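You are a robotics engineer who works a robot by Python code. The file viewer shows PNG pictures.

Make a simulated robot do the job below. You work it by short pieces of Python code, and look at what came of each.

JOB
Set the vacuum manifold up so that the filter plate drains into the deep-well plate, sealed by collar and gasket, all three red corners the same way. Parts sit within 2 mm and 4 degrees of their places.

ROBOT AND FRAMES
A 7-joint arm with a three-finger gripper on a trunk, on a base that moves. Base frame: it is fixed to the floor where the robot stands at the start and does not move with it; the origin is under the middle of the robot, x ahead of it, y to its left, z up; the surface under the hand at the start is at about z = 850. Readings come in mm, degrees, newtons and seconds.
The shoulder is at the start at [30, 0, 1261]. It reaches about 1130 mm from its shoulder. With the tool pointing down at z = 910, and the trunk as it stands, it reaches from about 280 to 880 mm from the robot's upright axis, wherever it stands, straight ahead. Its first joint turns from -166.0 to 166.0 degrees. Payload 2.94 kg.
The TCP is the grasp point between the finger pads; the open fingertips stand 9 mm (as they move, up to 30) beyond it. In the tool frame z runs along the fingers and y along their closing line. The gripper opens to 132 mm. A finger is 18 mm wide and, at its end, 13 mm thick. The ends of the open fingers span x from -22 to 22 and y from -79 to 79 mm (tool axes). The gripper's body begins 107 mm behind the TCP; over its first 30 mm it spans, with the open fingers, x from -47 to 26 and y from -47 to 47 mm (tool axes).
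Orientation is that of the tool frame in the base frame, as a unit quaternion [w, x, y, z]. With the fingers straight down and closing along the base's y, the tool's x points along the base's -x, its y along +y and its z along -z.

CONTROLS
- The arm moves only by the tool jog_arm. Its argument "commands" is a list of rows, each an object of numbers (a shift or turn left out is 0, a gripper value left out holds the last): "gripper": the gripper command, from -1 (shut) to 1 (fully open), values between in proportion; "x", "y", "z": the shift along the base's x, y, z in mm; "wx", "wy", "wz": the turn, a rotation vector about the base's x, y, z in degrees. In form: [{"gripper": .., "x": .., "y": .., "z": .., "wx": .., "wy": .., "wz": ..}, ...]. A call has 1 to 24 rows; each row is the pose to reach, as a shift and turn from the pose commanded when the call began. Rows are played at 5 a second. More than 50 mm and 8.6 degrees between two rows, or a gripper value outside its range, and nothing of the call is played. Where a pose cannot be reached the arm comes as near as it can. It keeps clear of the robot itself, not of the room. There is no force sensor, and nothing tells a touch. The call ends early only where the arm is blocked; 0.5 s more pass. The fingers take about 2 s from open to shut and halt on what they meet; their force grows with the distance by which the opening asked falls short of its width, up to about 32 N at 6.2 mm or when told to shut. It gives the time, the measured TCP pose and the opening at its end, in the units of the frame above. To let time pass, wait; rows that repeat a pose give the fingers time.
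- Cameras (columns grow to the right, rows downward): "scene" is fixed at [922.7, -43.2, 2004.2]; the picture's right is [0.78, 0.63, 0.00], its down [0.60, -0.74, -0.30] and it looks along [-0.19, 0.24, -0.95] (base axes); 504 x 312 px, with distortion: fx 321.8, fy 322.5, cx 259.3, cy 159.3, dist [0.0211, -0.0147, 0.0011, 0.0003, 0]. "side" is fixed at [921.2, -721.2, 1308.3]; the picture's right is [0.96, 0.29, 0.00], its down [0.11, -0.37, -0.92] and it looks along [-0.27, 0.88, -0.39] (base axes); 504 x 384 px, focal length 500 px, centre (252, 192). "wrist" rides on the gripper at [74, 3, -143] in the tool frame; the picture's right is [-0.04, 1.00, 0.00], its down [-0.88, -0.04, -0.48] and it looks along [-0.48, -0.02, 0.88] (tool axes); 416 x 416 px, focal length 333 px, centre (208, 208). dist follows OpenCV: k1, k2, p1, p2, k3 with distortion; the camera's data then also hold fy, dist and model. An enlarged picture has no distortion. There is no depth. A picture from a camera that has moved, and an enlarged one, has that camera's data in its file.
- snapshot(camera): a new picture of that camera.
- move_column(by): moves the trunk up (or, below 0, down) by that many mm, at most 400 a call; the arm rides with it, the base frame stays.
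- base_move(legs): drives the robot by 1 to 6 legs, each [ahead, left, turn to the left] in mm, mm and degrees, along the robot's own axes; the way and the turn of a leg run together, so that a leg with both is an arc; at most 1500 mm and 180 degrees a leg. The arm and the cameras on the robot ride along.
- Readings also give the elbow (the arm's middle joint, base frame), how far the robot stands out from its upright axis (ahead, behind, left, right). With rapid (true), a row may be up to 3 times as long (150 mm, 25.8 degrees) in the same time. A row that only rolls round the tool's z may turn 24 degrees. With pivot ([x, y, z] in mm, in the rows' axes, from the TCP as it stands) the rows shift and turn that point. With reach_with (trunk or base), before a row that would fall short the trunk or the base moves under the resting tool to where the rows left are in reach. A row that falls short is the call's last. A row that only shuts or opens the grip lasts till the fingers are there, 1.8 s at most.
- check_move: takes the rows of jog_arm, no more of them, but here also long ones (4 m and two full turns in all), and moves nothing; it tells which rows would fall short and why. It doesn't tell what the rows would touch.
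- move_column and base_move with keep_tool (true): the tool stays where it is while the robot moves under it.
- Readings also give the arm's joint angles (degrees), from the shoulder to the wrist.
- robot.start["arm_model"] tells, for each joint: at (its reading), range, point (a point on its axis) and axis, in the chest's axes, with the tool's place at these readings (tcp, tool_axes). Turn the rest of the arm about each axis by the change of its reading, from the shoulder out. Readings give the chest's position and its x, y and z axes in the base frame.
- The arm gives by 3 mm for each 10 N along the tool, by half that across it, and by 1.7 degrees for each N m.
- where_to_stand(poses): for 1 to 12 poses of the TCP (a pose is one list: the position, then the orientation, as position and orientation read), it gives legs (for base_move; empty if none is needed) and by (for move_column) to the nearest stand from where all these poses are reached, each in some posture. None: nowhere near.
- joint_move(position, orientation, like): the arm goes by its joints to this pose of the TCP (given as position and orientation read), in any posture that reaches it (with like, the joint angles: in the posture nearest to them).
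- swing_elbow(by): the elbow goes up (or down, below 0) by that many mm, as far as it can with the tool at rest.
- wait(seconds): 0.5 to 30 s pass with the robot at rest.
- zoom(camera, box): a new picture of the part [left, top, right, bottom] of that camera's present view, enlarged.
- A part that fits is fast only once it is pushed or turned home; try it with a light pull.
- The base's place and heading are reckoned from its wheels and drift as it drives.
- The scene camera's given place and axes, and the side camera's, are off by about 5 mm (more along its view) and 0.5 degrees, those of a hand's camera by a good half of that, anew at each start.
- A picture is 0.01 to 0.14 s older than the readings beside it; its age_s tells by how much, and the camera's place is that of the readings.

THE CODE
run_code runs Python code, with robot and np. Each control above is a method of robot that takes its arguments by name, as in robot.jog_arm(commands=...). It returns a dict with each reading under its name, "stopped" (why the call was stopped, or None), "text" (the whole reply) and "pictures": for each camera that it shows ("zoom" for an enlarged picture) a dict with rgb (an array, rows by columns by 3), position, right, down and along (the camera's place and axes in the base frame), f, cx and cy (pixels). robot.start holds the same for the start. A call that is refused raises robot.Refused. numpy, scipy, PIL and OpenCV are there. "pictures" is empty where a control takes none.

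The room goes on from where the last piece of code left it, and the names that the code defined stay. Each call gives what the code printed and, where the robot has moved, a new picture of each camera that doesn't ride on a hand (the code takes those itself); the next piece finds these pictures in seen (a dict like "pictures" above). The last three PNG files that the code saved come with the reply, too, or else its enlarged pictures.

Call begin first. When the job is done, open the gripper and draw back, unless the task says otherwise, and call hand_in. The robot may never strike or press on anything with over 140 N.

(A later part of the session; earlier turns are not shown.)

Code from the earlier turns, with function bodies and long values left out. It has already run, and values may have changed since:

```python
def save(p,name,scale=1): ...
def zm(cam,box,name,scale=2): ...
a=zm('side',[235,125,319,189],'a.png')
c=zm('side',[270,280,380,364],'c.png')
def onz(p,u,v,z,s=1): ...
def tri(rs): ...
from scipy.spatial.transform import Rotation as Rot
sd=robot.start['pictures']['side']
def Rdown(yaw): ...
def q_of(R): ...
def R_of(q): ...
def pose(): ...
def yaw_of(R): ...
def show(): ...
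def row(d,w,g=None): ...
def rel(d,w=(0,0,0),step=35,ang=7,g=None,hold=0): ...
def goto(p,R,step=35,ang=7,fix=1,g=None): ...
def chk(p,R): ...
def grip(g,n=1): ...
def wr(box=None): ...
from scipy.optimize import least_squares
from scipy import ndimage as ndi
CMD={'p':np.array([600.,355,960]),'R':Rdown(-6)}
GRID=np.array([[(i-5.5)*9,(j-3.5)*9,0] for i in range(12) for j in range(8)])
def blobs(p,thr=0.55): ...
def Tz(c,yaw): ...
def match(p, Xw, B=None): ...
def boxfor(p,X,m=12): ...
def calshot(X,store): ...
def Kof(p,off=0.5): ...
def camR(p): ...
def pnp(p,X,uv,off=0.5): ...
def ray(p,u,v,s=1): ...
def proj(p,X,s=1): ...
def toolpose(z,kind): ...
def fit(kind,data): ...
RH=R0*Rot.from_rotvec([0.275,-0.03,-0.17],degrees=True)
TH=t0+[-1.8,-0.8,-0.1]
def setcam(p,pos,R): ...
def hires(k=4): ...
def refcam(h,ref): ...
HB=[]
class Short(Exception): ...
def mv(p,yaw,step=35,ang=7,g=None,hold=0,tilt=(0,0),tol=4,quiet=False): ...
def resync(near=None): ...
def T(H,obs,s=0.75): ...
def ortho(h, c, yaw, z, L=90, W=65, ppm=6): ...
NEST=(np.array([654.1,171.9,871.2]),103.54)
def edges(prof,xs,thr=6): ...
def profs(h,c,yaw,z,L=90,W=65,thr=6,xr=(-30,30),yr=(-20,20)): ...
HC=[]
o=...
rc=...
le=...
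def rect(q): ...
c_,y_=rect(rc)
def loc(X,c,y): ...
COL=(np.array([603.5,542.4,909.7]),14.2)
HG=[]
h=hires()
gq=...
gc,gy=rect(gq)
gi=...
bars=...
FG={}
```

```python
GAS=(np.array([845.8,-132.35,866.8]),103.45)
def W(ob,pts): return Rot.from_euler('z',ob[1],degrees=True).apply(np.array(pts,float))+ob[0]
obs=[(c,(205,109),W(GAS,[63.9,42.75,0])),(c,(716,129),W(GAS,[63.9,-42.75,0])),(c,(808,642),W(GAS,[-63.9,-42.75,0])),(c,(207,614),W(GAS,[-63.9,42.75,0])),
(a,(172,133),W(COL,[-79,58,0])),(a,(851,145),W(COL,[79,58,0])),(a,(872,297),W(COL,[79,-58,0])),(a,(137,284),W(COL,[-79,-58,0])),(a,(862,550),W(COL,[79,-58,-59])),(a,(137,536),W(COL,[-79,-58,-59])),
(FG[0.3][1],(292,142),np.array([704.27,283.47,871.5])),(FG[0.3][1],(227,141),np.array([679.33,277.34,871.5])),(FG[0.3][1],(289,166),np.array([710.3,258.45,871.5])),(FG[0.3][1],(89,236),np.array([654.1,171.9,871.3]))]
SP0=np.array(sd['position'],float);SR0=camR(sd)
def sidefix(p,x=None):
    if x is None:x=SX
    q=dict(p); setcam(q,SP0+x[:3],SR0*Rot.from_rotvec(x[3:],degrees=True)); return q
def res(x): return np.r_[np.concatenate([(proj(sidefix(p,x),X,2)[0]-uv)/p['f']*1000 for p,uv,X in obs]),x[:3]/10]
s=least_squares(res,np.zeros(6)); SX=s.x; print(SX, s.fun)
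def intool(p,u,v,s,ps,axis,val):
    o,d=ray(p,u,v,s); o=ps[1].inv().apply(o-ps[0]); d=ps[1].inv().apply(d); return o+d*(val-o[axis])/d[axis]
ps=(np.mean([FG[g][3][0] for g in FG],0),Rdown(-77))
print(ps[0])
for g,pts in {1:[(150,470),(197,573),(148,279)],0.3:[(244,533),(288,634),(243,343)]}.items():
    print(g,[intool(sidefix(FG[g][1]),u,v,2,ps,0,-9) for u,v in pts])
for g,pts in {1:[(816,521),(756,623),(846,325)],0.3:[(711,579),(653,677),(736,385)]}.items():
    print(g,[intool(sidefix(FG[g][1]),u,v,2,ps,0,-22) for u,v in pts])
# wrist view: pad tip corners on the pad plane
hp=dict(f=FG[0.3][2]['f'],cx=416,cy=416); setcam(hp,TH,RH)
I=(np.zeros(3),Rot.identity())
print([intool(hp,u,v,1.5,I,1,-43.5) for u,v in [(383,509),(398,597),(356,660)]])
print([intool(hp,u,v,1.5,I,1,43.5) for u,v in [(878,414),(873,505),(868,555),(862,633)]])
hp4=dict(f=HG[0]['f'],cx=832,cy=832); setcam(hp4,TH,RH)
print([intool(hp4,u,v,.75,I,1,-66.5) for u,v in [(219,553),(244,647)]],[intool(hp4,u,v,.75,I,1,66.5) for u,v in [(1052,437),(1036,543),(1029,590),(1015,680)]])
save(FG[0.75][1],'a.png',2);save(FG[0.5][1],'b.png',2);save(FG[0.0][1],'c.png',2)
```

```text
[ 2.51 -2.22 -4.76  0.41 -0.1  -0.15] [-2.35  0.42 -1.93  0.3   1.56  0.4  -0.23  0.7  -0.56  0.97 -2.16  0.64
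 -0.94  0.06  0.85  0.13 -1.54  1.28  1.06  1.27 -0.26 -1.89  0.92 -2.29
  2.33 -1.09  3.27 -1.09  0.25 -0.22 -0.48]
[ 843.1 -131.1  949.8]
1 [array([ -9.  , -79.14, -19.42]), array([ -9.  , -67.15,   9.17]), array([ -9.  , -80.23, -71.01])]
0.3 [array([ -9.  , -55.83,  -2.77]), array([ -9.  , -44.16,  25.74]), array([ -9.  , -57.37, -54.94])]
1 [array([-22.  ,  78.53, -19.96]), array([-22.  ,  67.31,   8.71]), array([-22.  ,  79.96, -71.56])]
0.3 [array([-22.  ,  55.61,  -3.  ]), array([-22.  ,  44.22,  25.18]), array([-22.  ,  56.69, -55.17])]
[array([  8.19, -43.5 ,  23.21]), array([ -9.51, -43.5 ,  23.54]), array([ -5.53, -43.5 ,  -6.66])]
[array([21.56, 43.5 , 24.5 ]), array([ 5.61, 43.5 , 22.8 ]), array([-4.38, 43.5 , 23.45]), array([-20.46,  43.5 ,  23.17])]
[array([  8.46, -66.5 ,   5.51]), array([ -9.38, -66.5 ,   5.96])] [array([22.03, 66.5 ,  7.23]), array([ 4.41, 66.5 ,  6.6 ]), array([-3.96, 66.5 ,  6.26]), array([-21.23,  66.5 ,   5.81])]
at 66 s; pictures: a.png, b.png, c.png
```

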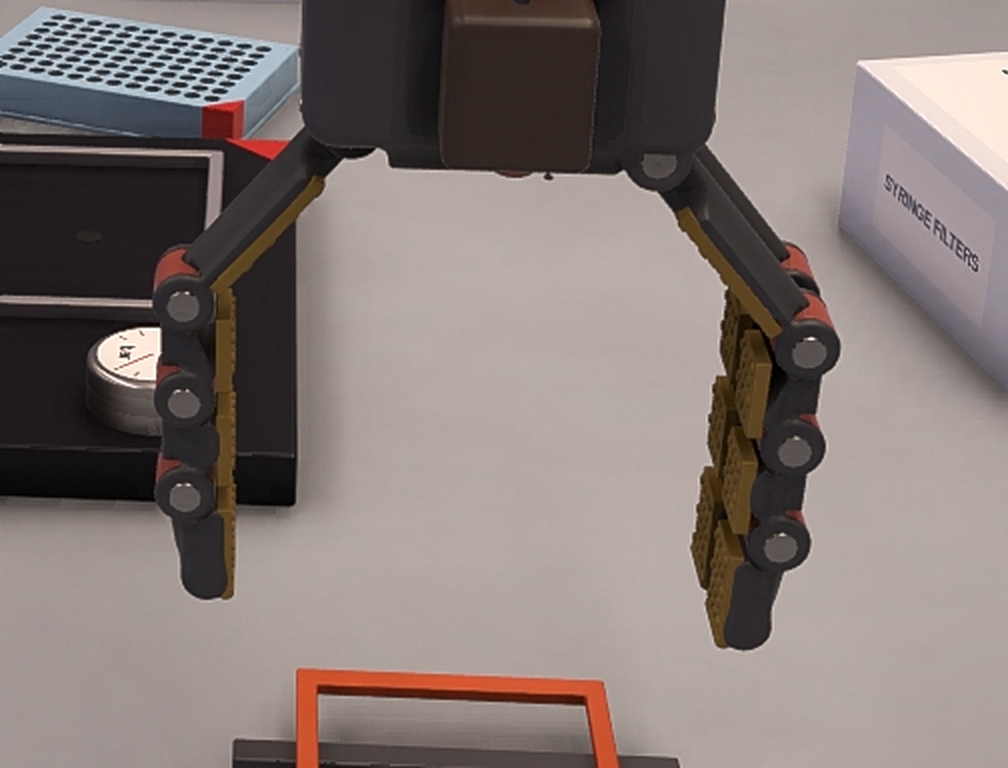

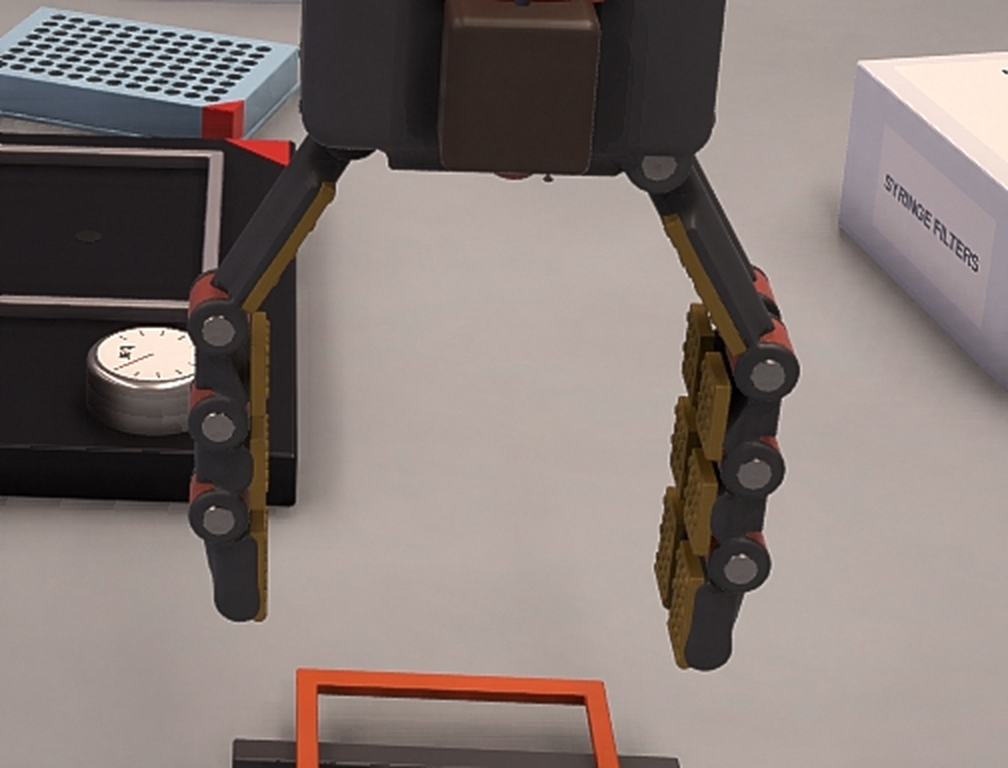

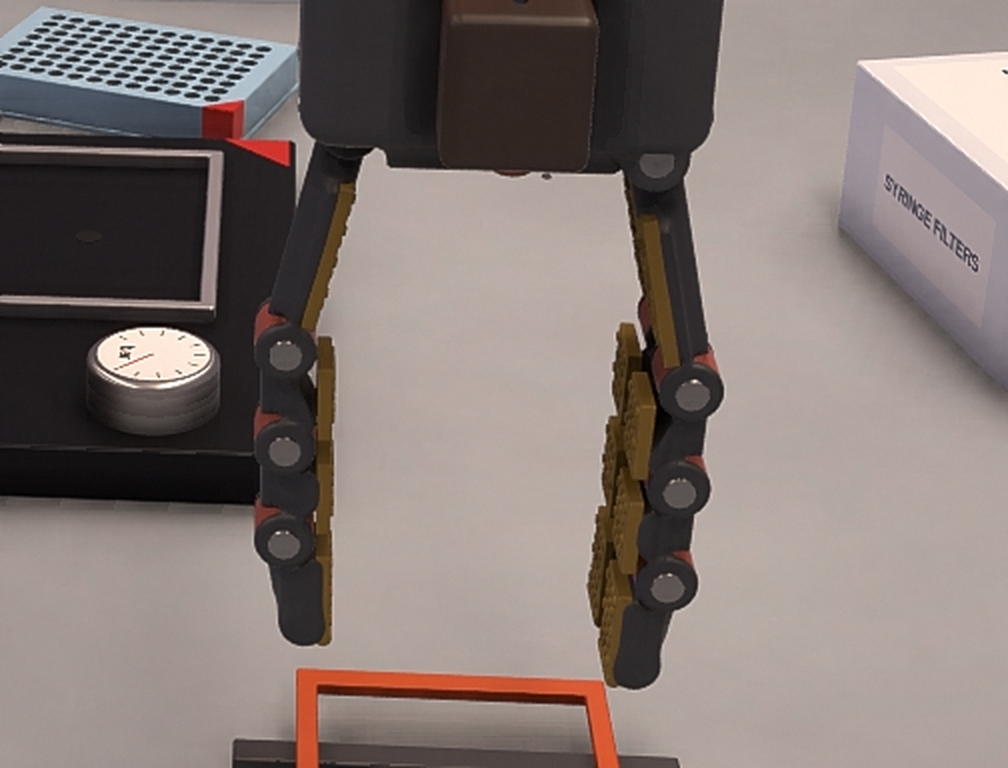

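```python
def ext(w): return 9+np.sqrt(3600-(w/2-20.5)**2)-39.1
def gw(w): return w/66-1
mv([843,-130,1060],-77,g=1)
mv([720,300,1080],20)
mv([850,712,1060],20)
def gridpose(h,c,y):
    X=Rot.from_euler('z',y,degrees=True).apply(GRID)+c
    i,uv,e=match(h,X); Rc,tc,e=pnp(h,GRID[i],uv)
    Rw=camR(h)*Rc; tw=camR(h).apply(tc)+h['position']
    Rt=RH*Rc; tt=TH+RH.apply(tc)
    print('  grid n',len(i),'rms %.2f'%e,'world',tw,Rw.as_euler('xyz',degrees=True),'| in tool',tt,(Rdown(0)*Rt).as_euler('xyz',degrees=True))
    return tw,Rw,tt,Rt
mv([855,714,970],20); h=hires(); save(h,'a.png',0.75); d1=gridpose(h,[858,715,894],19.7); HD=[h]
```

```text
mv [ 843. -130. 1060.] yaw -77.0 err [-1.3 -0.2 -0.6] [ 0.02 -0.16  0.24] grip 131.5
mv [ 720.  300. 1080.] yaw 20.0 err [-0.5  0.   0. ] [0.05 0.36 0.04] grip 131.5
mv [ 850.  712. 1060.] yaw 20.0 err [ 0.  -0.7  0.4] [0.09 0.13 0.04] grip 131.5
mv [855. 714. 970.] yaw 20.0 err [-2.1 -1.2 -1. ] [0.09 0.13 0.04] grip 131.5
  grid n 94 rms 0.70 world [859.12 714.56 894.78] [ 0.01 -0.31 20.21] | in tool [-5.73  0.05 74.  ] [-0.1  -0.4   0.22]
at 77 s; pictures: scene, side, a.png
```

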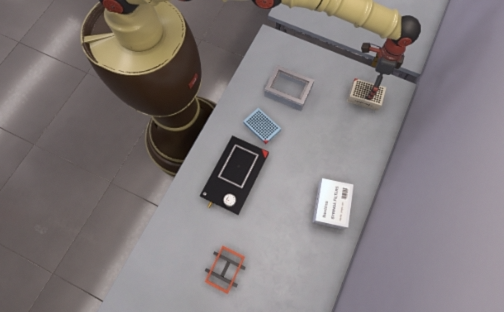

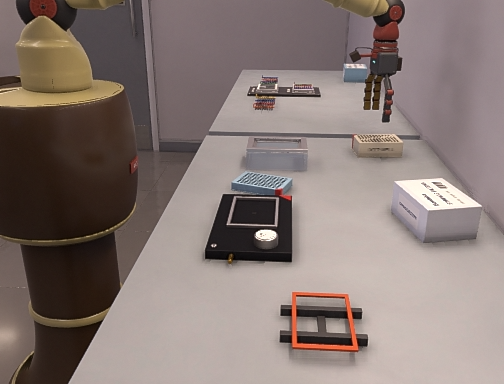

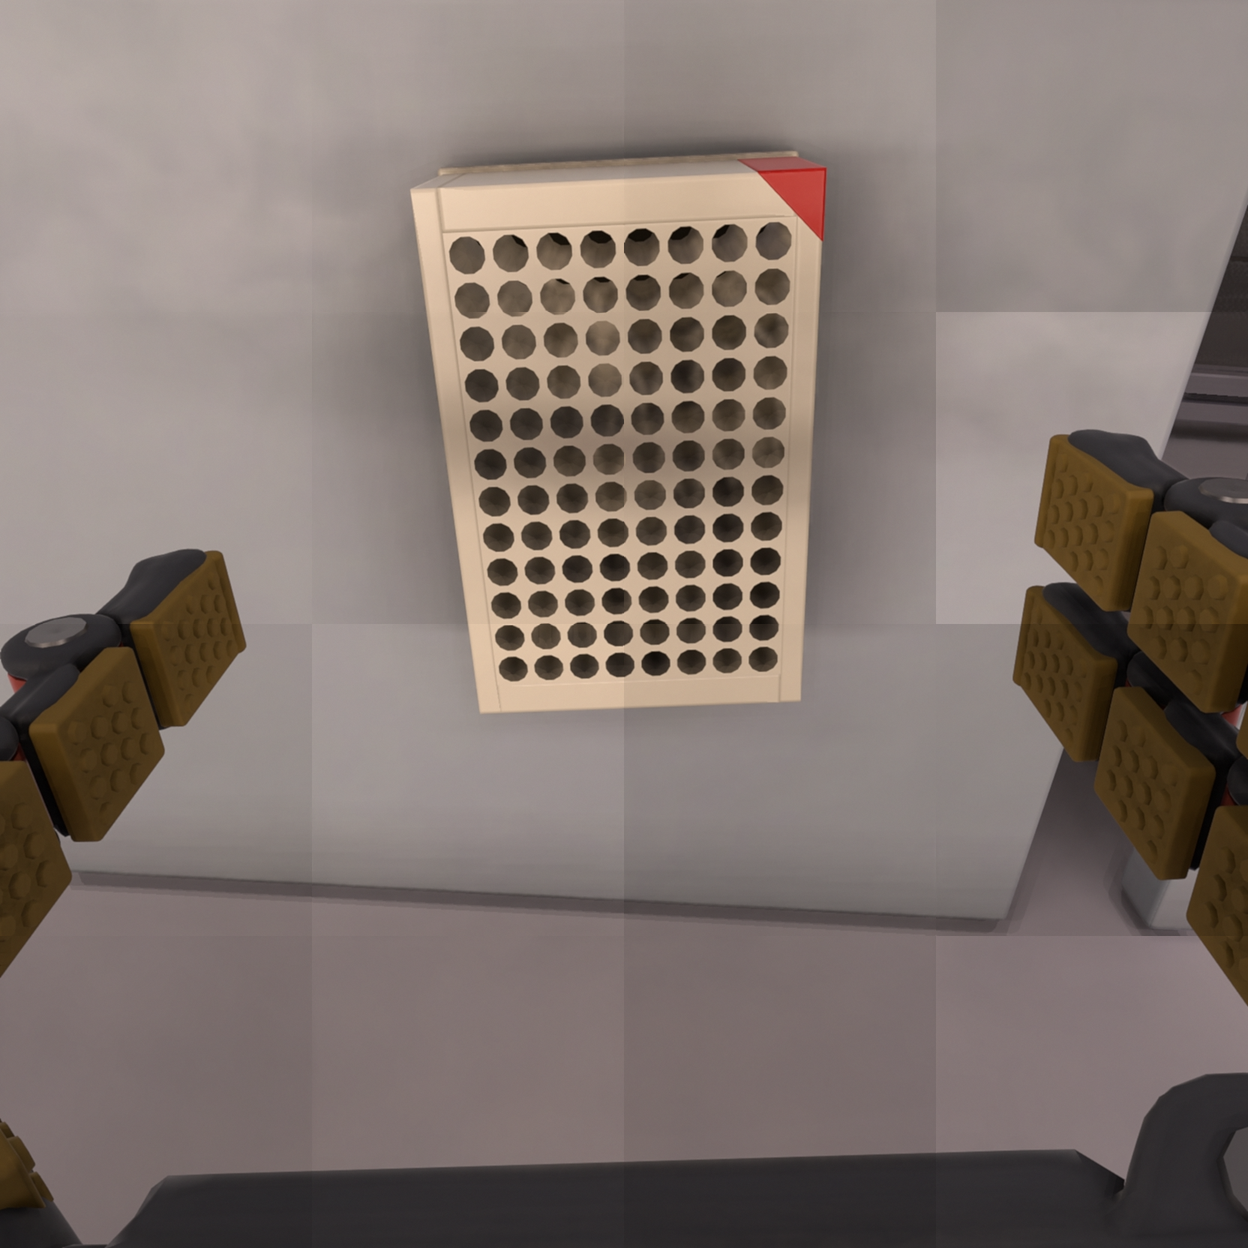

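```python
def samp(g,uv): return ndi.map_coordinates(g,[uv[...,1],uv[...,0]],order=1,mode='nearest')
def pcam(h,Xc): return np.stack([h['cx']-0.5+h['f']*Xc[...,0]/Xc[...,2],h['cy']-0.5+h['f']*Xc[...,1]/Xc[...,2]],-1)
def gridfine(h,Rc,tc,r0=3.4,iters=3):
    g=ndi.gaussian_filter(h['rgb'].astype(float).mean(2),1.0)
    th=np.arange(24)*2*np.pi/24; dirs=np.stack([np.cos(th),np.sin(th),0*th],1)
    Cc=np.repeat(GRID,24,0); Dd=np.tile(dirs,(96,1)); n=g.shape[0]
    for it in range(iters):
        rr=r0+np.linspace(-0.7,0.7,29)
        P=Cc[:,None]+Dd[:,None]*rr[None,:,None]
        uv=pcam(h,Rc.apply(P.reshape(-1,3))+tc).reshape(len(Cc),len(rr),2)
        v=samp(g,uv); gr=np.gradient(v,axis=1); k=gr[:,2:-2].argmax(1)+2; ar=np.arange(len(k))
        a_,b_,c_=gr[ar,k-1],gr[ar,k],gr[ar,k+1]; d=np.clip(0.5*(a_-c_)/(a_-2*b_+c_-1e-9),-1,1)
        r=rr[k]+d*(rr[1]-rr[0]); ok=(v[:,-1]-v[:,0]>15)&(uv.min((1,2))>2)&(uv.max((1,2))<n-3)
        q=pcam(h,Rc.apply(Cc+Dd*r[:,None])+tc)[ok]; C2=Cc[ok]
        rays=np.c_[(q[:,0]+0.5-h['cx'])/h['f'],(q[:,1]+0.5-h['cy'])/h['f'],np.ones(len(q))]
        def res(x):
            R=Rc*Rot.from_rotvec(x[:3],degrees=True); t=tc+x[3:6]
            o=R.inv().apply(-t); d=R.inv().apply(rays); X=o+d*(-o[2]/d[:,2])[:,None]
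            return np.linalg.norm((X-C2)[:,:2],axis=1)-x[6]
        s=least_squares(res,[0,0,0,0,0,0,r0],loss='cauchy',f_scale=0.05)
        Rc=Rc*Rot.from_rotvec(s.x[:3],degrees=True); tc=tc+s.x[3:6]; r0=s.x[6]
    return Rc,tc,(int(ok.sum()),round(r0,3),round(float(np.median(abs(s.fun))),3))
def gridpose(h,c,y,quiet=False):
    X=Rot.from_euler('z',y,degrees=True).apply(GRID)+c
    i,uv,e=match(h,X); Rc,tc,e=pnp(h,GRID[i],uv); Rc,tc,info=gridfine(h,Rc,tc)
    Rw=camR(h)*Rc; tw=camR(h).apply(tc)+h['position']
    Rt=RH*Rc; tt=TH+RH.apply(tc)
    if not quiet: print('  grid',len(i),info,'world',tw,Rw.as_euler('xyz',degrees=True),'| in tool',tt,(Rdown(0)*Rt).as_euler('xyz',degrees=True))
    return tw,Rw,tt,Rt,Rc,tc
d1=gridpose(h,[859,714.5,894.8],20.2)
print(loc([onz(h,u,v,d1[0][2],.75) for u,v in [(411,189),(826,168),(480,713),(801,701)]],d1[0],20.2))
print(loc([onz(h,u,v,d1[0][2]-41.5,.75) for u,v in [(438,170),(799,152)]],d1[0],20.2))
mv([860,715.3,935],20.2,g=gw(104)); h=hires(2); d2=gridpose(h,[859,714.5,894.8],20.2)
```

```text
grid 94 (2304, np.float64(3.636), 0.038) world [859.22 714.62 894.85] [-0.12  0.04 20.16] | in tool [-5.85  0.07 73.94] [-0.22 -0.04  0.18]
[[-62.47 -41.12   0.  ]
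 [-62.61  41.64   0.  ]
 [ 62.4  -41.31   0.  ]
 [ 62.44  41.56   0.  ]]
[[-63.38 -42.39 -41.5 ]
 [-63.44  42.71 -41.5 ]]
mv [860.  715.3 935. ] yaw 20.2 err [-1.5  0.2 -0.1] [ 0.07  0.25 -0.16] grip 103.7
  grid 96 (2304, np.float64(3.549), 0.05) world [859.72 715.35 895.32] [ 0.01  0.13 20.12] | in tool [-0.96  0.39 39.96] [-0.16 -0.05  0.17]
at 79 s; pictures: scene, side, 349_zoom.png, 350_zoom.png, 351_zoom.png
```

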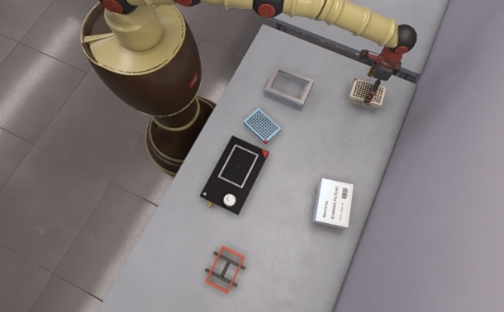

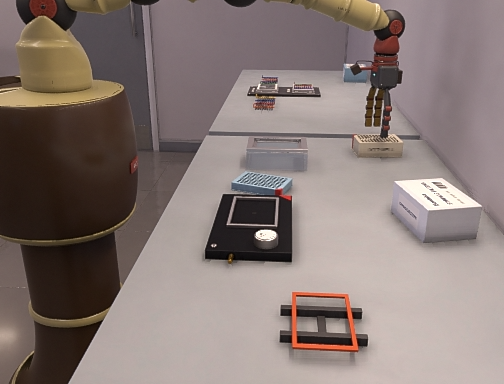

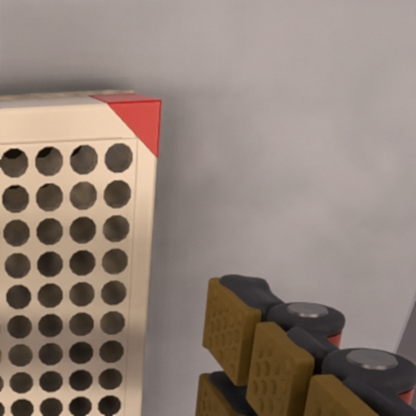

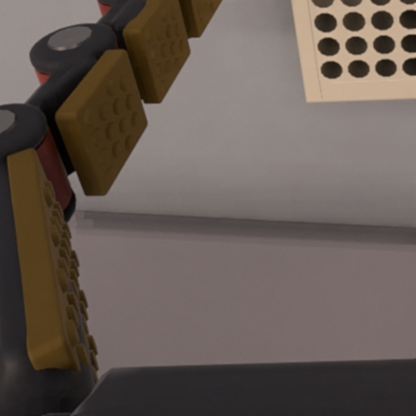

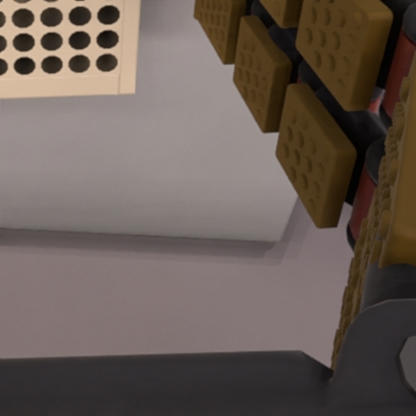

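```python
p=CMD['p']+CMD['R'].apply([-0.9,0.4,0]); p[2]=895
mv(p,20.3,step=12)
h=hires(2); d3=gridpose(h,[859.5,715,895],20.2)
print(grip(gw(88),2)); print(grip(gw(77),3))
h=hires(2); d4=gridpose(h,[859.5,715,895],20.2); save(h,'a.png',1.2)
z=zm('side',[340,105,424,169],'b.png')
```

```text
mv [860.71 715.99 895.  ] yaw 20.3 err [-0.3 -1.4  1.3] [-0.08  0.45  0.21] grip 103.7
  grid 96 (2304, np.float64(3.58), 0.045) world [859.89 714.13 895.26] [ 0.02  0.17 20.16] | in tool [ 0.21  0.07 -0.08] [-0.09 -0.24 -0.31]
87.8
82.6
  grid 94 (2304, np.float64(3.583), 0.045) world [860.65 715.02 895.52] [-0.1   0.21 20.39] | in tool [-1.   -0.22 -0.2 ] [-0.12  0.   -0.11]
at 83 s; pictures: scene, side, a.png, b.png
```

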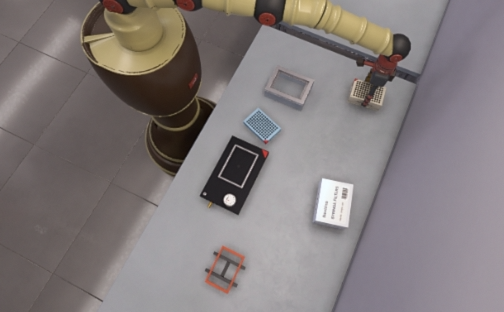

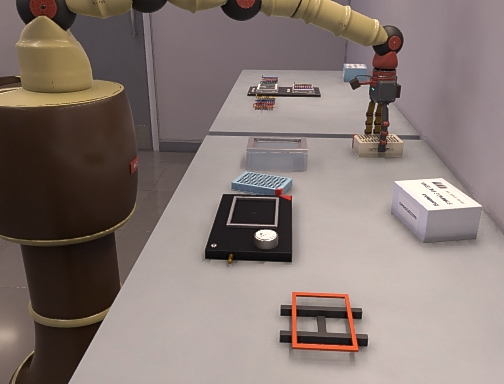

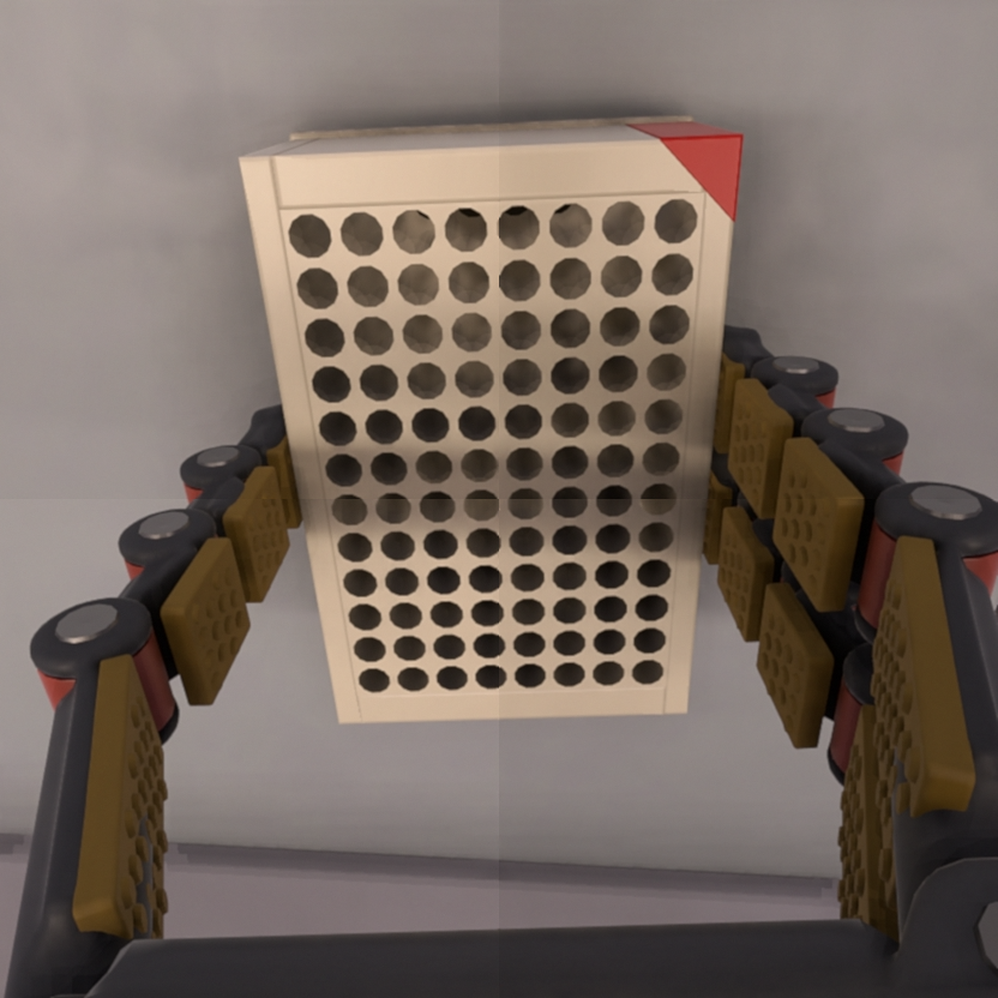

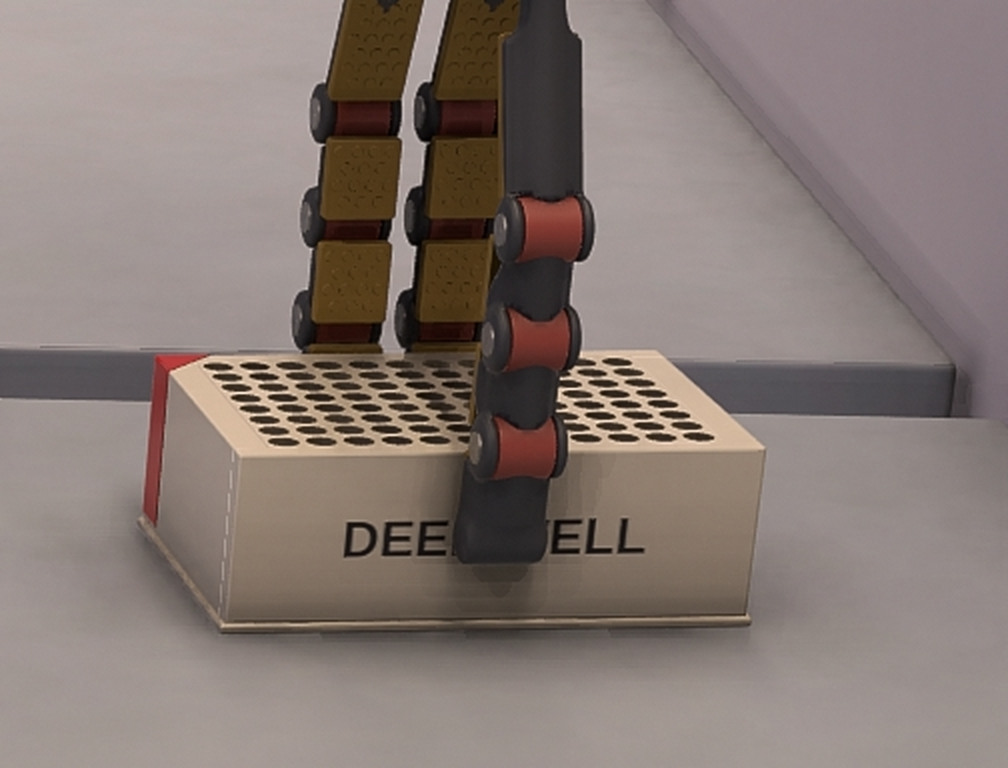

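```python
def heldgrid(h,tt,yaw=0,quiet=False):
    return gridpose(h,h['tcp']+h['R'].apply(tt),yaw_of(h['R'])+yaw,quiet)
p=CMD['p'].copy(); p[2]=915; mv(p,20.3,step=7)
p[2]=1010; mv(p,20.3,step=20)
h=hires(2); d5=heldgrid(h,[-1,0,0])
mv([654.1,171.9,1010],-76.46,step=28,ang=5)
mv([654.1,171.9,945],-76.46,step=15)
h=hires(); d6=heldgrid(h,[-1,0,0]); save(h,'a.png',0.75)
z=zm('side',[212,165,296,245],'b.png')
```

```text
mv [860.71 715.99 915.  ] yaw 20.3 err [-1.7 -2.3  0.9] [-0.04  0.23  0.09] grip 82.6
mv [ 860.71  715.99 1010.  ] yaw 20.3 err [-2.2 -0.4  0.1] [0.05 0.36 0.21] grip 82.6
  grid 96 (2304, np.float64(3.54), 0.037) world [ 859.69  715.25 1010.71] [-0.01  0.33 20.36] | in tool [-0.99 -0.22 -0.27] [-0.11  0.03 -0.11]
mv [ 654.1  171.9 1010. ] yaw -76.5 err [-2.  -1.3  0.3] [ 0.04 -0.32 -0.05] grip 82.6
mv [654.1 171.9 945. ] yaw -76.5 err [-0.9 -0.5  0.5] [ 0.04 -0.32 -0.05] grip 82.6
  grid 96 (2304, np.float64(3.631), 0.044) world [652.92 169.38 945.43] [  0.2   -0.04 -76.61] | in tool [-0.98 -0.23 -0.18] [-0.12 -0.02 -0.09]
at 93 s; pictures: scene, side, a.png, b.png
```

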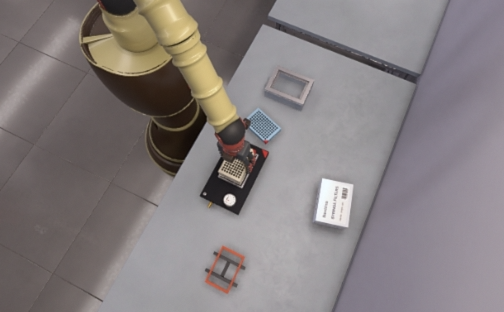

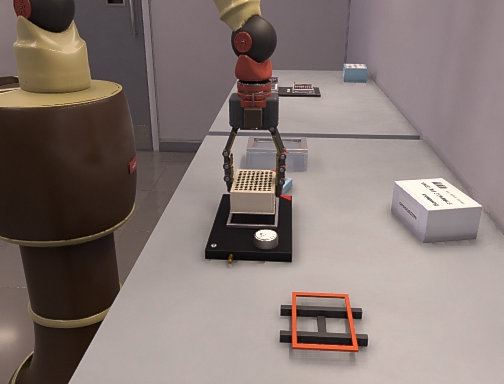

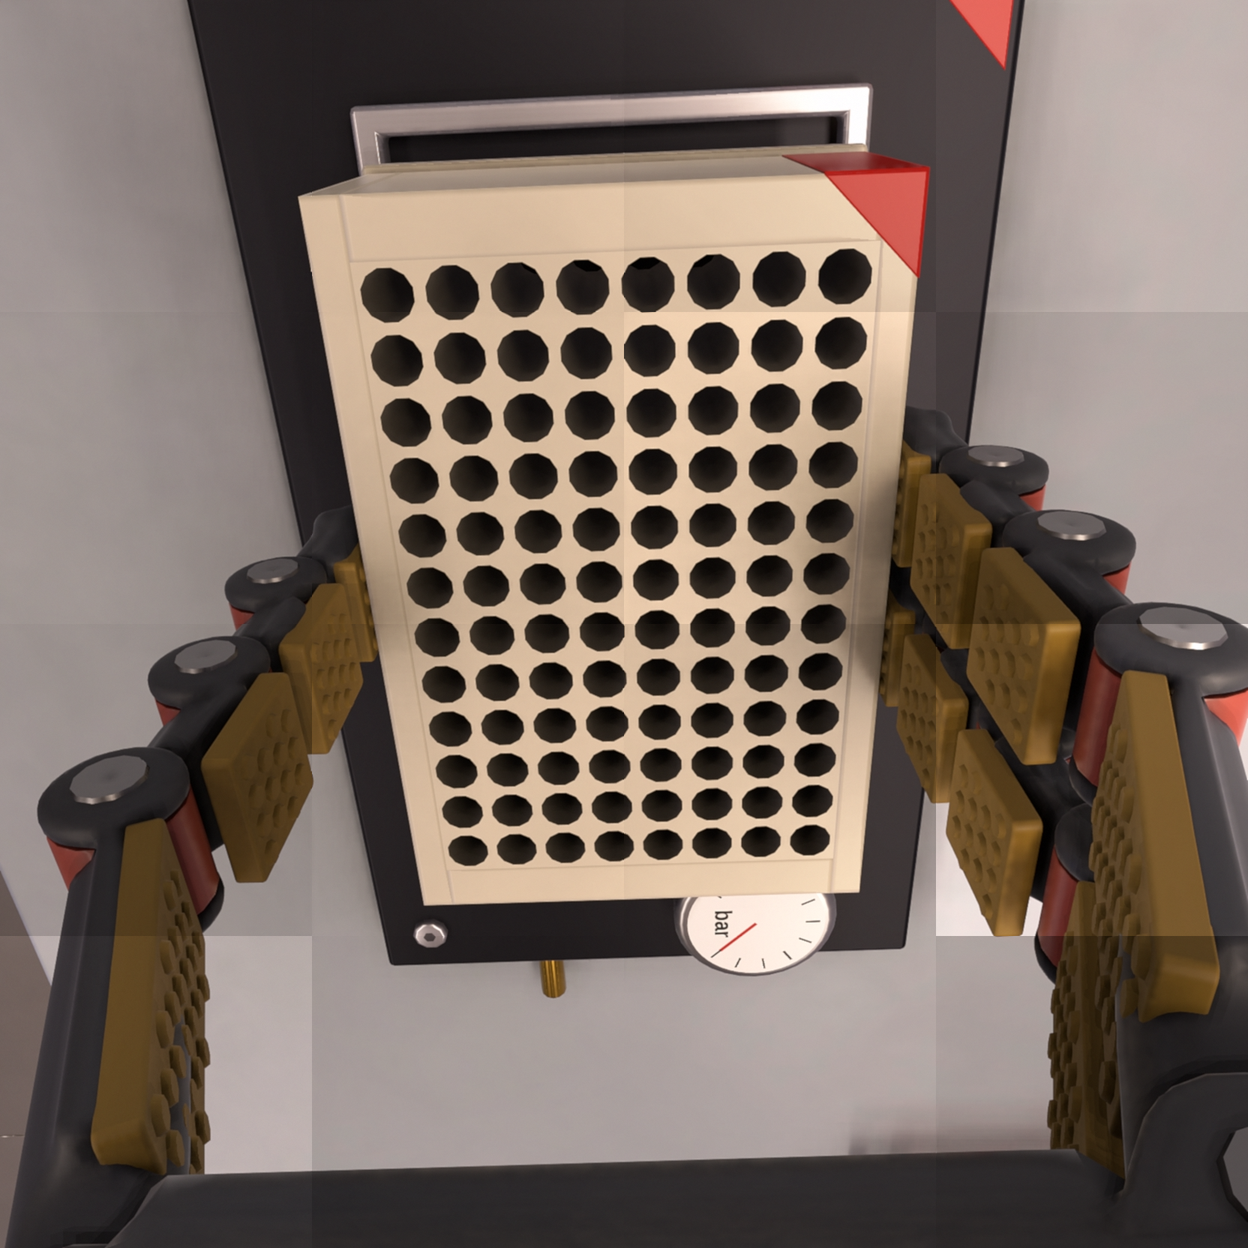

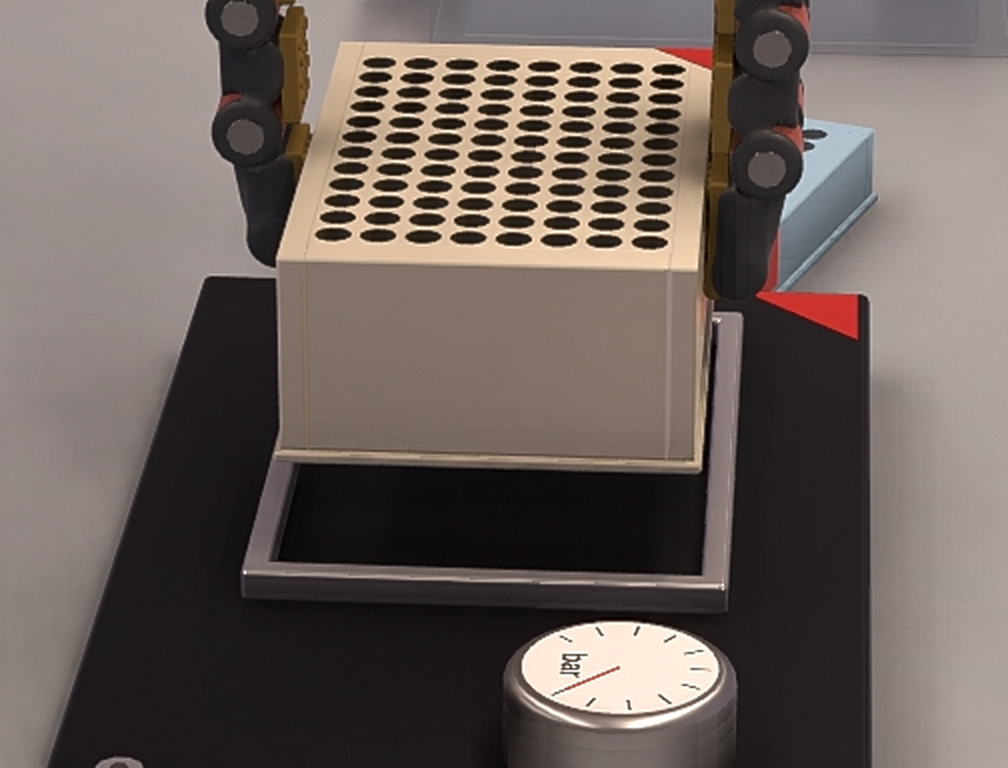

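```python
for hh in HB+[HC[0]]:
    im,xs,ys=ortho(hh,NEST[0],NEST[1],870.9,175,90); g=im.astype(float).mean(2)
    print('cam',loc(hh['position'],NEST[0],NEST[1]))
    m=(abs(xs)>90); pr=g[(ys>15)&(ys<45)].mean(0); print(' x',edges(pr[xs<-140],xs[xs<-140],6),'|',edges(pr[(xs>90)&(xs<110)],xs[(xs>90)&(xs<110)],6))
    for xr in [(-130,-100),(-30,30),(40,65)]:
        pr=g[:,(xs>xr[0])&(xs<xr[1])].mean(1)[::-1]; y2=ys[::-1]; print(' y',xr,edges(pr[y2<-70],y2[y2<-70],8),'|',edges(pr[y2>70],y2[y2>70],8))
```

```text
cam [-45.79   3.73 260.26]
 x  | 98.97(+34)
 y (-130, -100)  | 
 y (-30, 30) -77.31(-42) -76.37(+15) | 76.55(-10) 77.26(+27)
 y (40, 65) -77.35(-38) -76.41(+12) | 77.22(+27) 79.56(+11)
cam [ 12.82 -64.85 264.4 ]
 x  | 99.21(+31)
 y (-130, -100)  | 
 y (-30, 30) -77.73(-22) -76.60(+10) | 77.03(+42)
 y (40, 65) -77.77(-39) -76.65(+14) | 76.96(+41)
cam [-86.81   4.52 260.75]
 x  | 98.86(+32)
 y (-130, -100) -77.23(-10) | 
 y (-30, 30) -77.30(-40) -76.37(+13) | 76.55(-8) 77.27(+25) 79.68(+10)
 y (40, 65) -77.34(-38) -76.40(+12) | 77.22(+22) 79.64(+10)
cam [ 72.11  69.84 302.11]
 x  | 98.61(-11) 99.58(+30)
 y (-130, -100) -76.88(-8) | 
 y (-30, 30) -77.09(-37) -76.24(+9) | 76.79(-8) 77.62(+22) 84.39(+8)
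 y (40, 65) -77.14(-35) -76.30(+10) | 77.57(+21)
cam [202.49  -3.01 291.8 ]
 x -158.31(-21) | 98.84(-6) 100.39(+7) 105.83(+14)
 y (-130, -100) -77.17(-30) | 77.32(+15) 79.70(+8)
 y (-30, 30) -77.33(-32) -76.35(+9) | 77.25(+19) 79.72(+9)
 y (40, 65) -77.39(-36) -76.43(+11) | 77.22(+19) 79.67(+8)
cam [404.58 -23.25 331.89]
 x -174.52(+7) | 
 y (-130, -100)  | 
 y (-30, 30) -77.47(-25) | 77.23(+16) 79.18(+9)
 y (40, 65) -77.52(-27) | 77.19(+17) 79.15(+9)
at 93 s; pictures: none, as the robot has not moved
```

```python
def segpts(P0,P1,nrm,step=2.0):
    P0=np.array(P0,float);P1=np.array(P1,float);n=max(2,int(np.linalg.norm(P1-P0)/step))
    P=P0+(P1-P0)*np.linspace(0,1,n)[:,None]; nrm=np.array(nrm,float); return P,np.tile(nrm/np.linalg.norm(nrm),(n,1))
def model(segs):
    # normal points from the dark to the bright side
    Ps=[];Ns=[];ids=[]
    for k,(P0,P1,nrm) in enumerate(segs):
        P,N=segpts(P0,P1,nrm);Ps.append(P);Ns.append(N);ids+=[k]*len(P)
    return np.concatenate(Ps),np.concatenate(Ns),np.array(ids)
def findedges(h,g,Rc,tc,M,rng,minc=25,first=True):
    P,N,ids=M; ss=np.arange(-rng,rng+1e-6,0.08)
    Q=P[:,None]+N[:,None]*ss[None,:,None]
    Xc=Rc.apply(Q.reshape(-1,3))+tc
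    uv=pcam(h,Xc).reshape(len(P),len(ss),2); v=samp(g,uv); gr=np.gradient(v,axis=1); n=g.shape
    ok=(uv[...,0].min(1)>2)&(uv[...,1].min(1)>2)&(uv[...,0].max(1)<n[1]-3)&(uv[...,1].max(1)<n[0]-3)&(v.max(1)-v.min(1)>minc)&(v[:,-1]-v[:,0]>minc*0.6)
    if 'mask' in h: ok&=samp(h['mask'],uv).min(1)>0.5
    off=np.zeros(len(P))
    for i in np.where(ok)[0]:
        x=gr[i]; pk=np.where((x[1:-1]>=x[:-2])&(x[1:-1]>x[2:])&(x[1:-1]>(0.45 if first else 0.999)*x.max()))[0]+1
        if len(pk)==0: ok[i]=False; continue
        k=pk[0]; off[i]=ss[k]+0.08*np.clip(0.5*(x[k-1]-x[k+1])/(x[k-1]-2*x[k]+x[k+1]-1e-9),-1,1)
    return ok,off
def fitedges(h,ob,M,rngs=(3,1.5,1.0),sp=1.0,sr=0.08,chan=None,first=True,verbose=True,minc=25,Robj=None):
    # pose of the object in the camera frame, prior from h's camera pose
    g=h['rgb'].astype(float).mean(2) if chan is None else chan(h['rgb'].astype(float)); g=ndi.gaussian_filter(g,0.8)
    Ro=Rot.from_euler('z',ob[1],degrees=True) if Robj is None else Robj
    Rc0=camR(h).inv()*Ro; tc0=camR(h).inv().apply(ob[0]-h['position']); x=np.zeros(6); P,N,ids=M
    def ps(x): return Rc0*Rot.from_rotvec(x[:3],degrees=True),tc0+Rc0.apply(x[3:])
    for rng in rngs:
        Rc,tc=ps(x); ok,off=findedges(h,g,Rc,tc,M,rng,minc,first)
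        Xc=Rc.apply(P[ok]+N[ok]*off[ok,None])+tc; rays=Xc/np.linalg.norm(Xc,axis=1)[:,None]
        Tn=np.cross(N[ok],[0,0,1.]); cnt=np.bincount(ids[ok],minlength=ids.max()+1); wt=1/np.sqrt(np.maximum(cnt[ids[ok]],6)/6)
        def rr(x):
            R,t=ps(x); o=R.inv().apply(-t); d=R.inv().apply(rays); nn=np.cross(Tn,d); nn/=np.linalg.norm(nn,axis=1)[:,None]
            nn*=np.sign((nn*N[ok]).sum(1))[:,None]
            return ((o-P[ok])*nn).sum(1)
        def res(x):
            r=rr(x)/0.15; r=np.sign(r)*np.sqrt(np.log1p(r*r))
            return np.r_[r*wt,x[:3]/np.broadcast_to(sr,3),x[3:]/np.broadcast_to(sp,3)]
        if rng==rngs[0]:
            x=least_squares(lambda x:np.r_[rr(x)/0.5*wt,x[:3]/np.broadcast_to(sr,3),x[3:]/np.broadcast_to(sp,3)],x,loss='soft_l1').x
        x=least_squares(res,x).x
    r=rr(x)
    if verbose: print('  fit',x,' '.join('%d:%.2f(%d)'%(k,np.median(r[ids[ok]==k]),(ids[ok]==k).sum()) for k in np.unique(ids[ok])))
    return ps(x)
tr=loc([[679.33,277.34,871.5],[710.3,258.45,871.5],[704.27,283.47,871.5]],NEST[0],NEST[1]); print(tr)
BASE_S=[([-150,77.3,-.3],[-110,77.3,-.3],[0,1,0]),([-150,-77.3,-.3],[-110,-77.3,-.3],[0,-1,0]),([10,77.3,-.3],[92,77.3,-.3],[0,1,0]),([10,-77.3,-.3],[68,-77.3,-.3],[0,-1,0]),
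 ([-158.3,15,-.3],[-158.3,70,-.3],[-1,0,0]),([69.9,-42,5.7],[69.9,42,5.7],[-1,0,0]),([64.9,-38,5.7],[64.9,38,5.7],[1,0,0]),
 (tr[0]*.9+tr[1]*.1,tr[0]*.1+tr[1]*.9,[1,-1,0])]
MB=model(BASE_S)
def rel_to(Rc_t,tc_t,Rc_o,tc_o):
    R=Rc_t.inv()*Rc_o; t=Rc_t.inv().apply(tc_o-tc_t); return R,t
_=fitedges(HB[4],NEST,MB)
Rb,tb=fitedges(h,NEST,MB)
R,t=rel_to(Rb,tb,d6[4],d6[5]); print('top',t,'bottom',t+R.apply([0,0,-44]),R.as_euler('xyz',degrees=True))
```

```text
[[ 96.6  -49.21   0.3 ]
 [ 70.99 -74.9    0.3 ]
 [ 96.72 -74.9    0.3 ]]
  fit [ 0.07 -0.05 -0.07 -0.12 -0.05 -0.05] 0:-0.05(20) 1:-0.18(20) 2:0.01(41) 3:-0.02(29) 4:-0.00(27) 5:0.04(42) 6:-0.06(38) 7:0.21(14)
  fit [ 0.06  0.02 -0.04  0.44  1.74  0.56] 0:-0.05(20) 1:-0.16(20) 2:-0.02(39) 3:-0.05(29) 4:0.27(27) 5:-0.06(42) 6:-0.22(38) 7:0.21(6)
top [-2.65  0.08 73.68] bottom [-2.66 -0.12 29.68] [  0.26  -0.01 179.89]
at 93 s; pictures: none, as the robot has not moved
```

```python
RN=Rot.from_euler('z',NEST[1],degrees=True)
def nudge(dx=0,dy=0,dz=0,dyaw=0,dtilt=(0,0),step=5,**k):
    t_=np.array(CMD['tilt'])+RN.apply([dtilt[0],dtilt[1],0])[:2]
    mv(CMD['p']+RN.apply([dx,dy,dz]),CMD['yaw']+dyaw,step=step,tilt=t_,**k)
def meas_deep(k=4):
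    h=hires(k); d=heldgrid(h,[-1,0,0]); Rb,tb=fitedges(h,NEST,MB)
    R,t=rel_to(Rb,tb,d[4],d[5]); print('top',t,'bottom',t+R.apply([0,0,-44]),R.as_euler('xyz',degrees=True)); return h,R,t
nudge(2.5,0.1,-20.5,0.1,(0.15,0))
h,R,t=meas_deep(); save(h,'a.png',0.75)
z=zm('side',[222,180,286,232],'b.png')
```

```text
mv [653.42 174.31 924.5 ] yaw -76.4 err [-1.5 -0.8  0.3] [ 0.07 -0.47 -0.15] grip 82.6
  grid 96 (2304, np.float64(3.631), 0.044) world [652.44 171.75 924.12] [  0.19  -0.02 -76.56] | in tool [-0.98 -0.23 -0.17] [-0.12 -0.02 -0.09]
  fit [ 0.07  0.05 -0.    0.4   1.47 -0.73] 0:-0.07(20) 1:-0.21(20) 2:-0.02(39) 3:-0.08(29) 4:0.23(27) 5:-0.03(42) 6:-0.35(38) 7:0.16(6)
top [-0.19  0.25 53.65] bottom [-0.18  0.04  9.65] [  0.27   0.02 179.9 ]
at 95 s; pictures: scene, side, a.png, b.png
```

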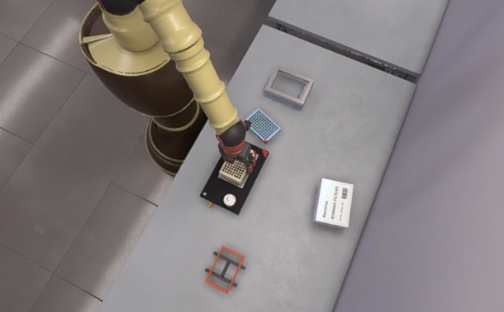

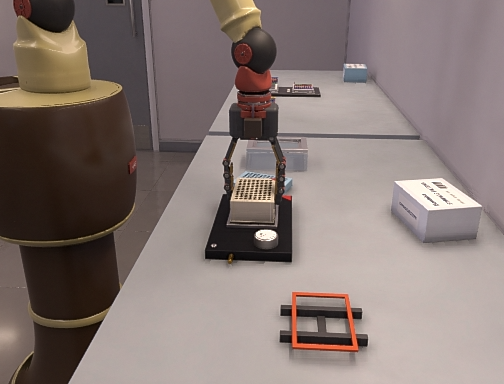

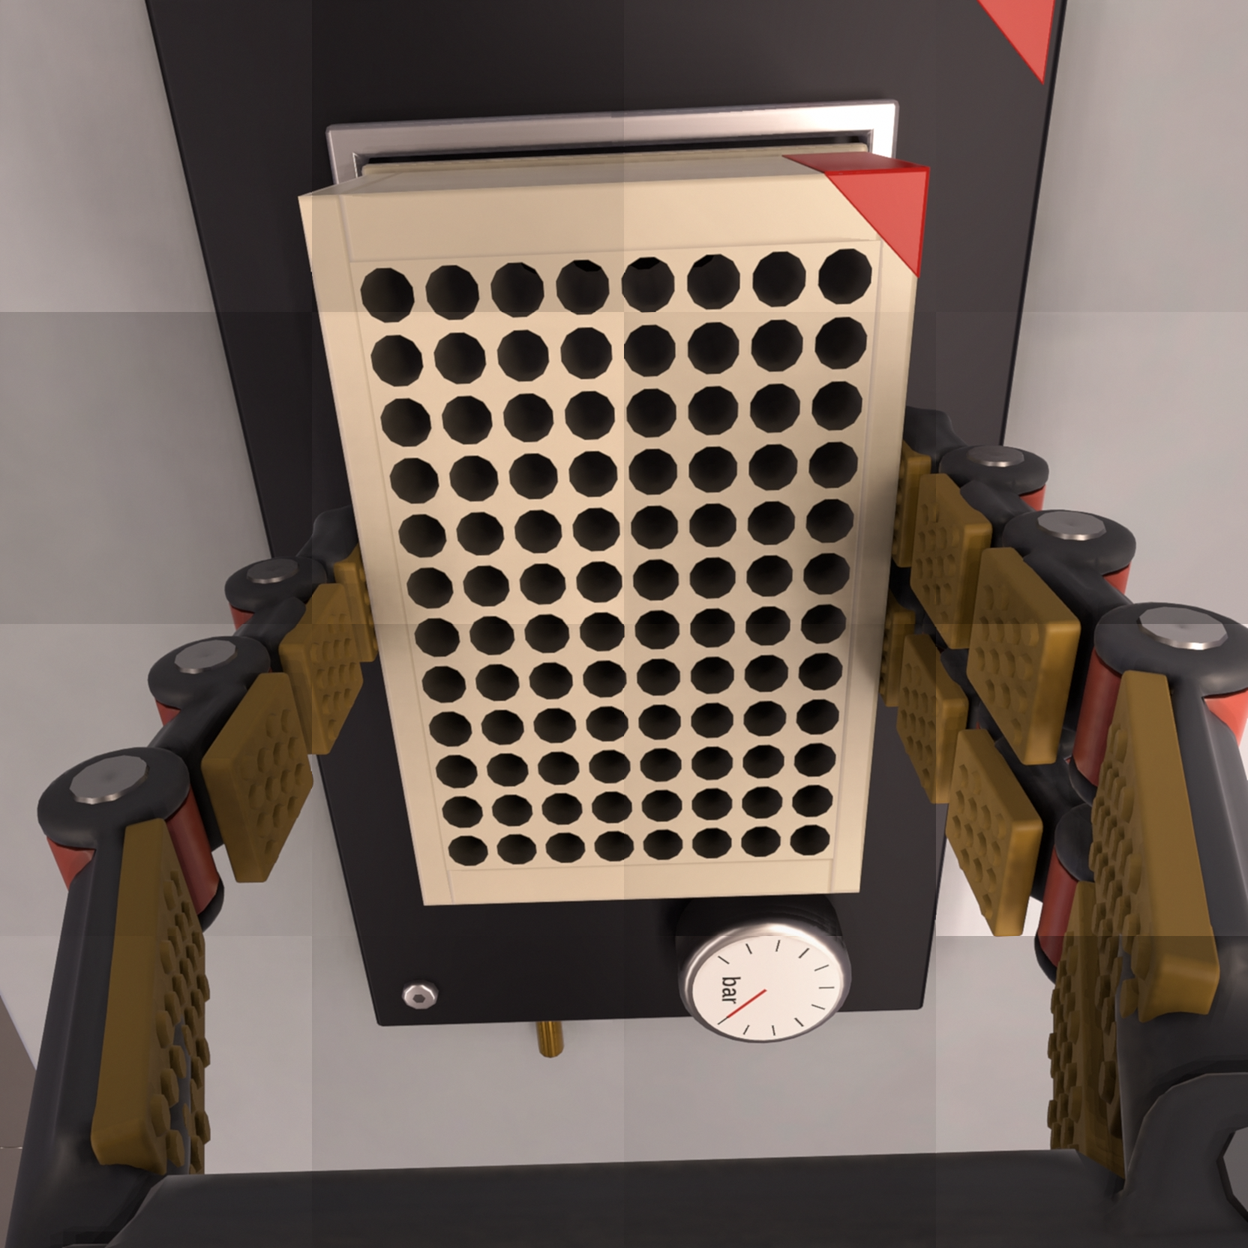

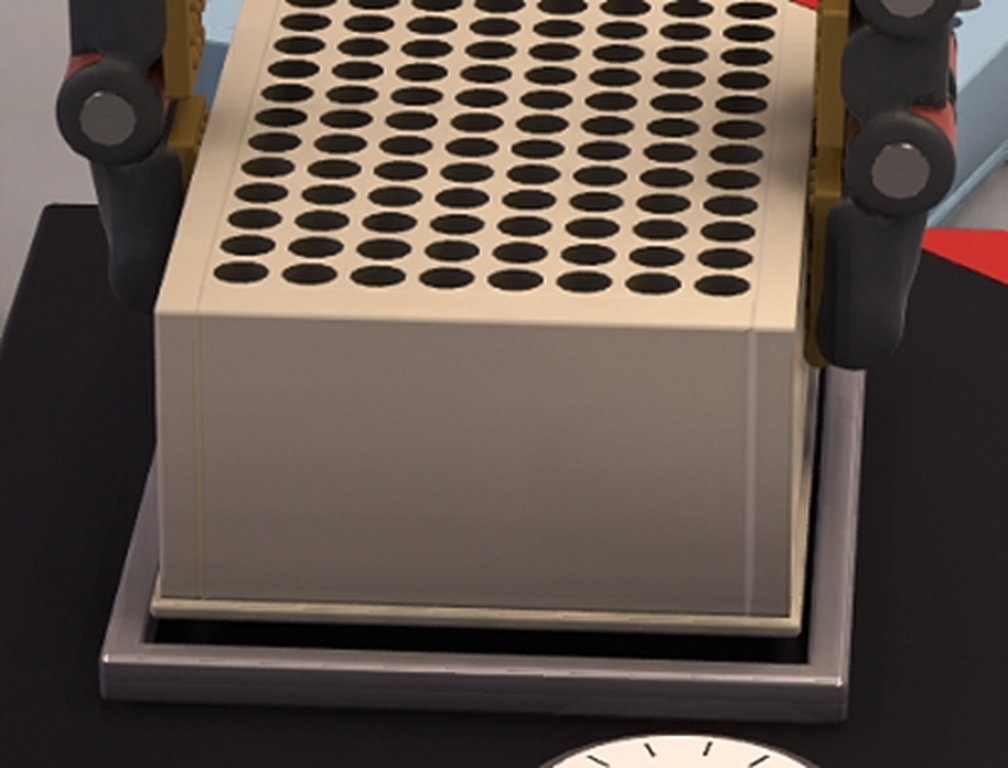

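```python
nudge(0.15,0,-6,0.05,step=1.5)
h,R,t=meas_deep()
z=zm('side',[222,180,286,232],'b.png'); save(h,'a.png',0.6)
```

```text
mv [653.38 174.45 918.5 ] yaw -76.3 err [-1.1 -1.3  0. ] [ 0.23 -0.45 -0.2 ] grip 82.6
  grid 96 (2304, np.float64(3.631), 0.044) world [652.61 171.16 918.07] [  0.11   0.05 -76.57] | in tool [-0.99 -0.23 -0.17] [-0.12 -0.02 -0.09]
  fit [ 0.07  0.02 -0.01  0.21  1.06 -0.74] 0:-0.05(20) 1:-0.14(20) 2:-0.01(39) 3:-0.03(29) 4:0.19(27) 5:-0.26(42) 6:-0.07(38) 7:0.37(6)
top [-0.59  0.62 47.61] bottom [-0.55  0.49  3.61] [  0.17   0.06 179.9 ]
at 96 s; pictures: scene, side, b.png, a.png
```

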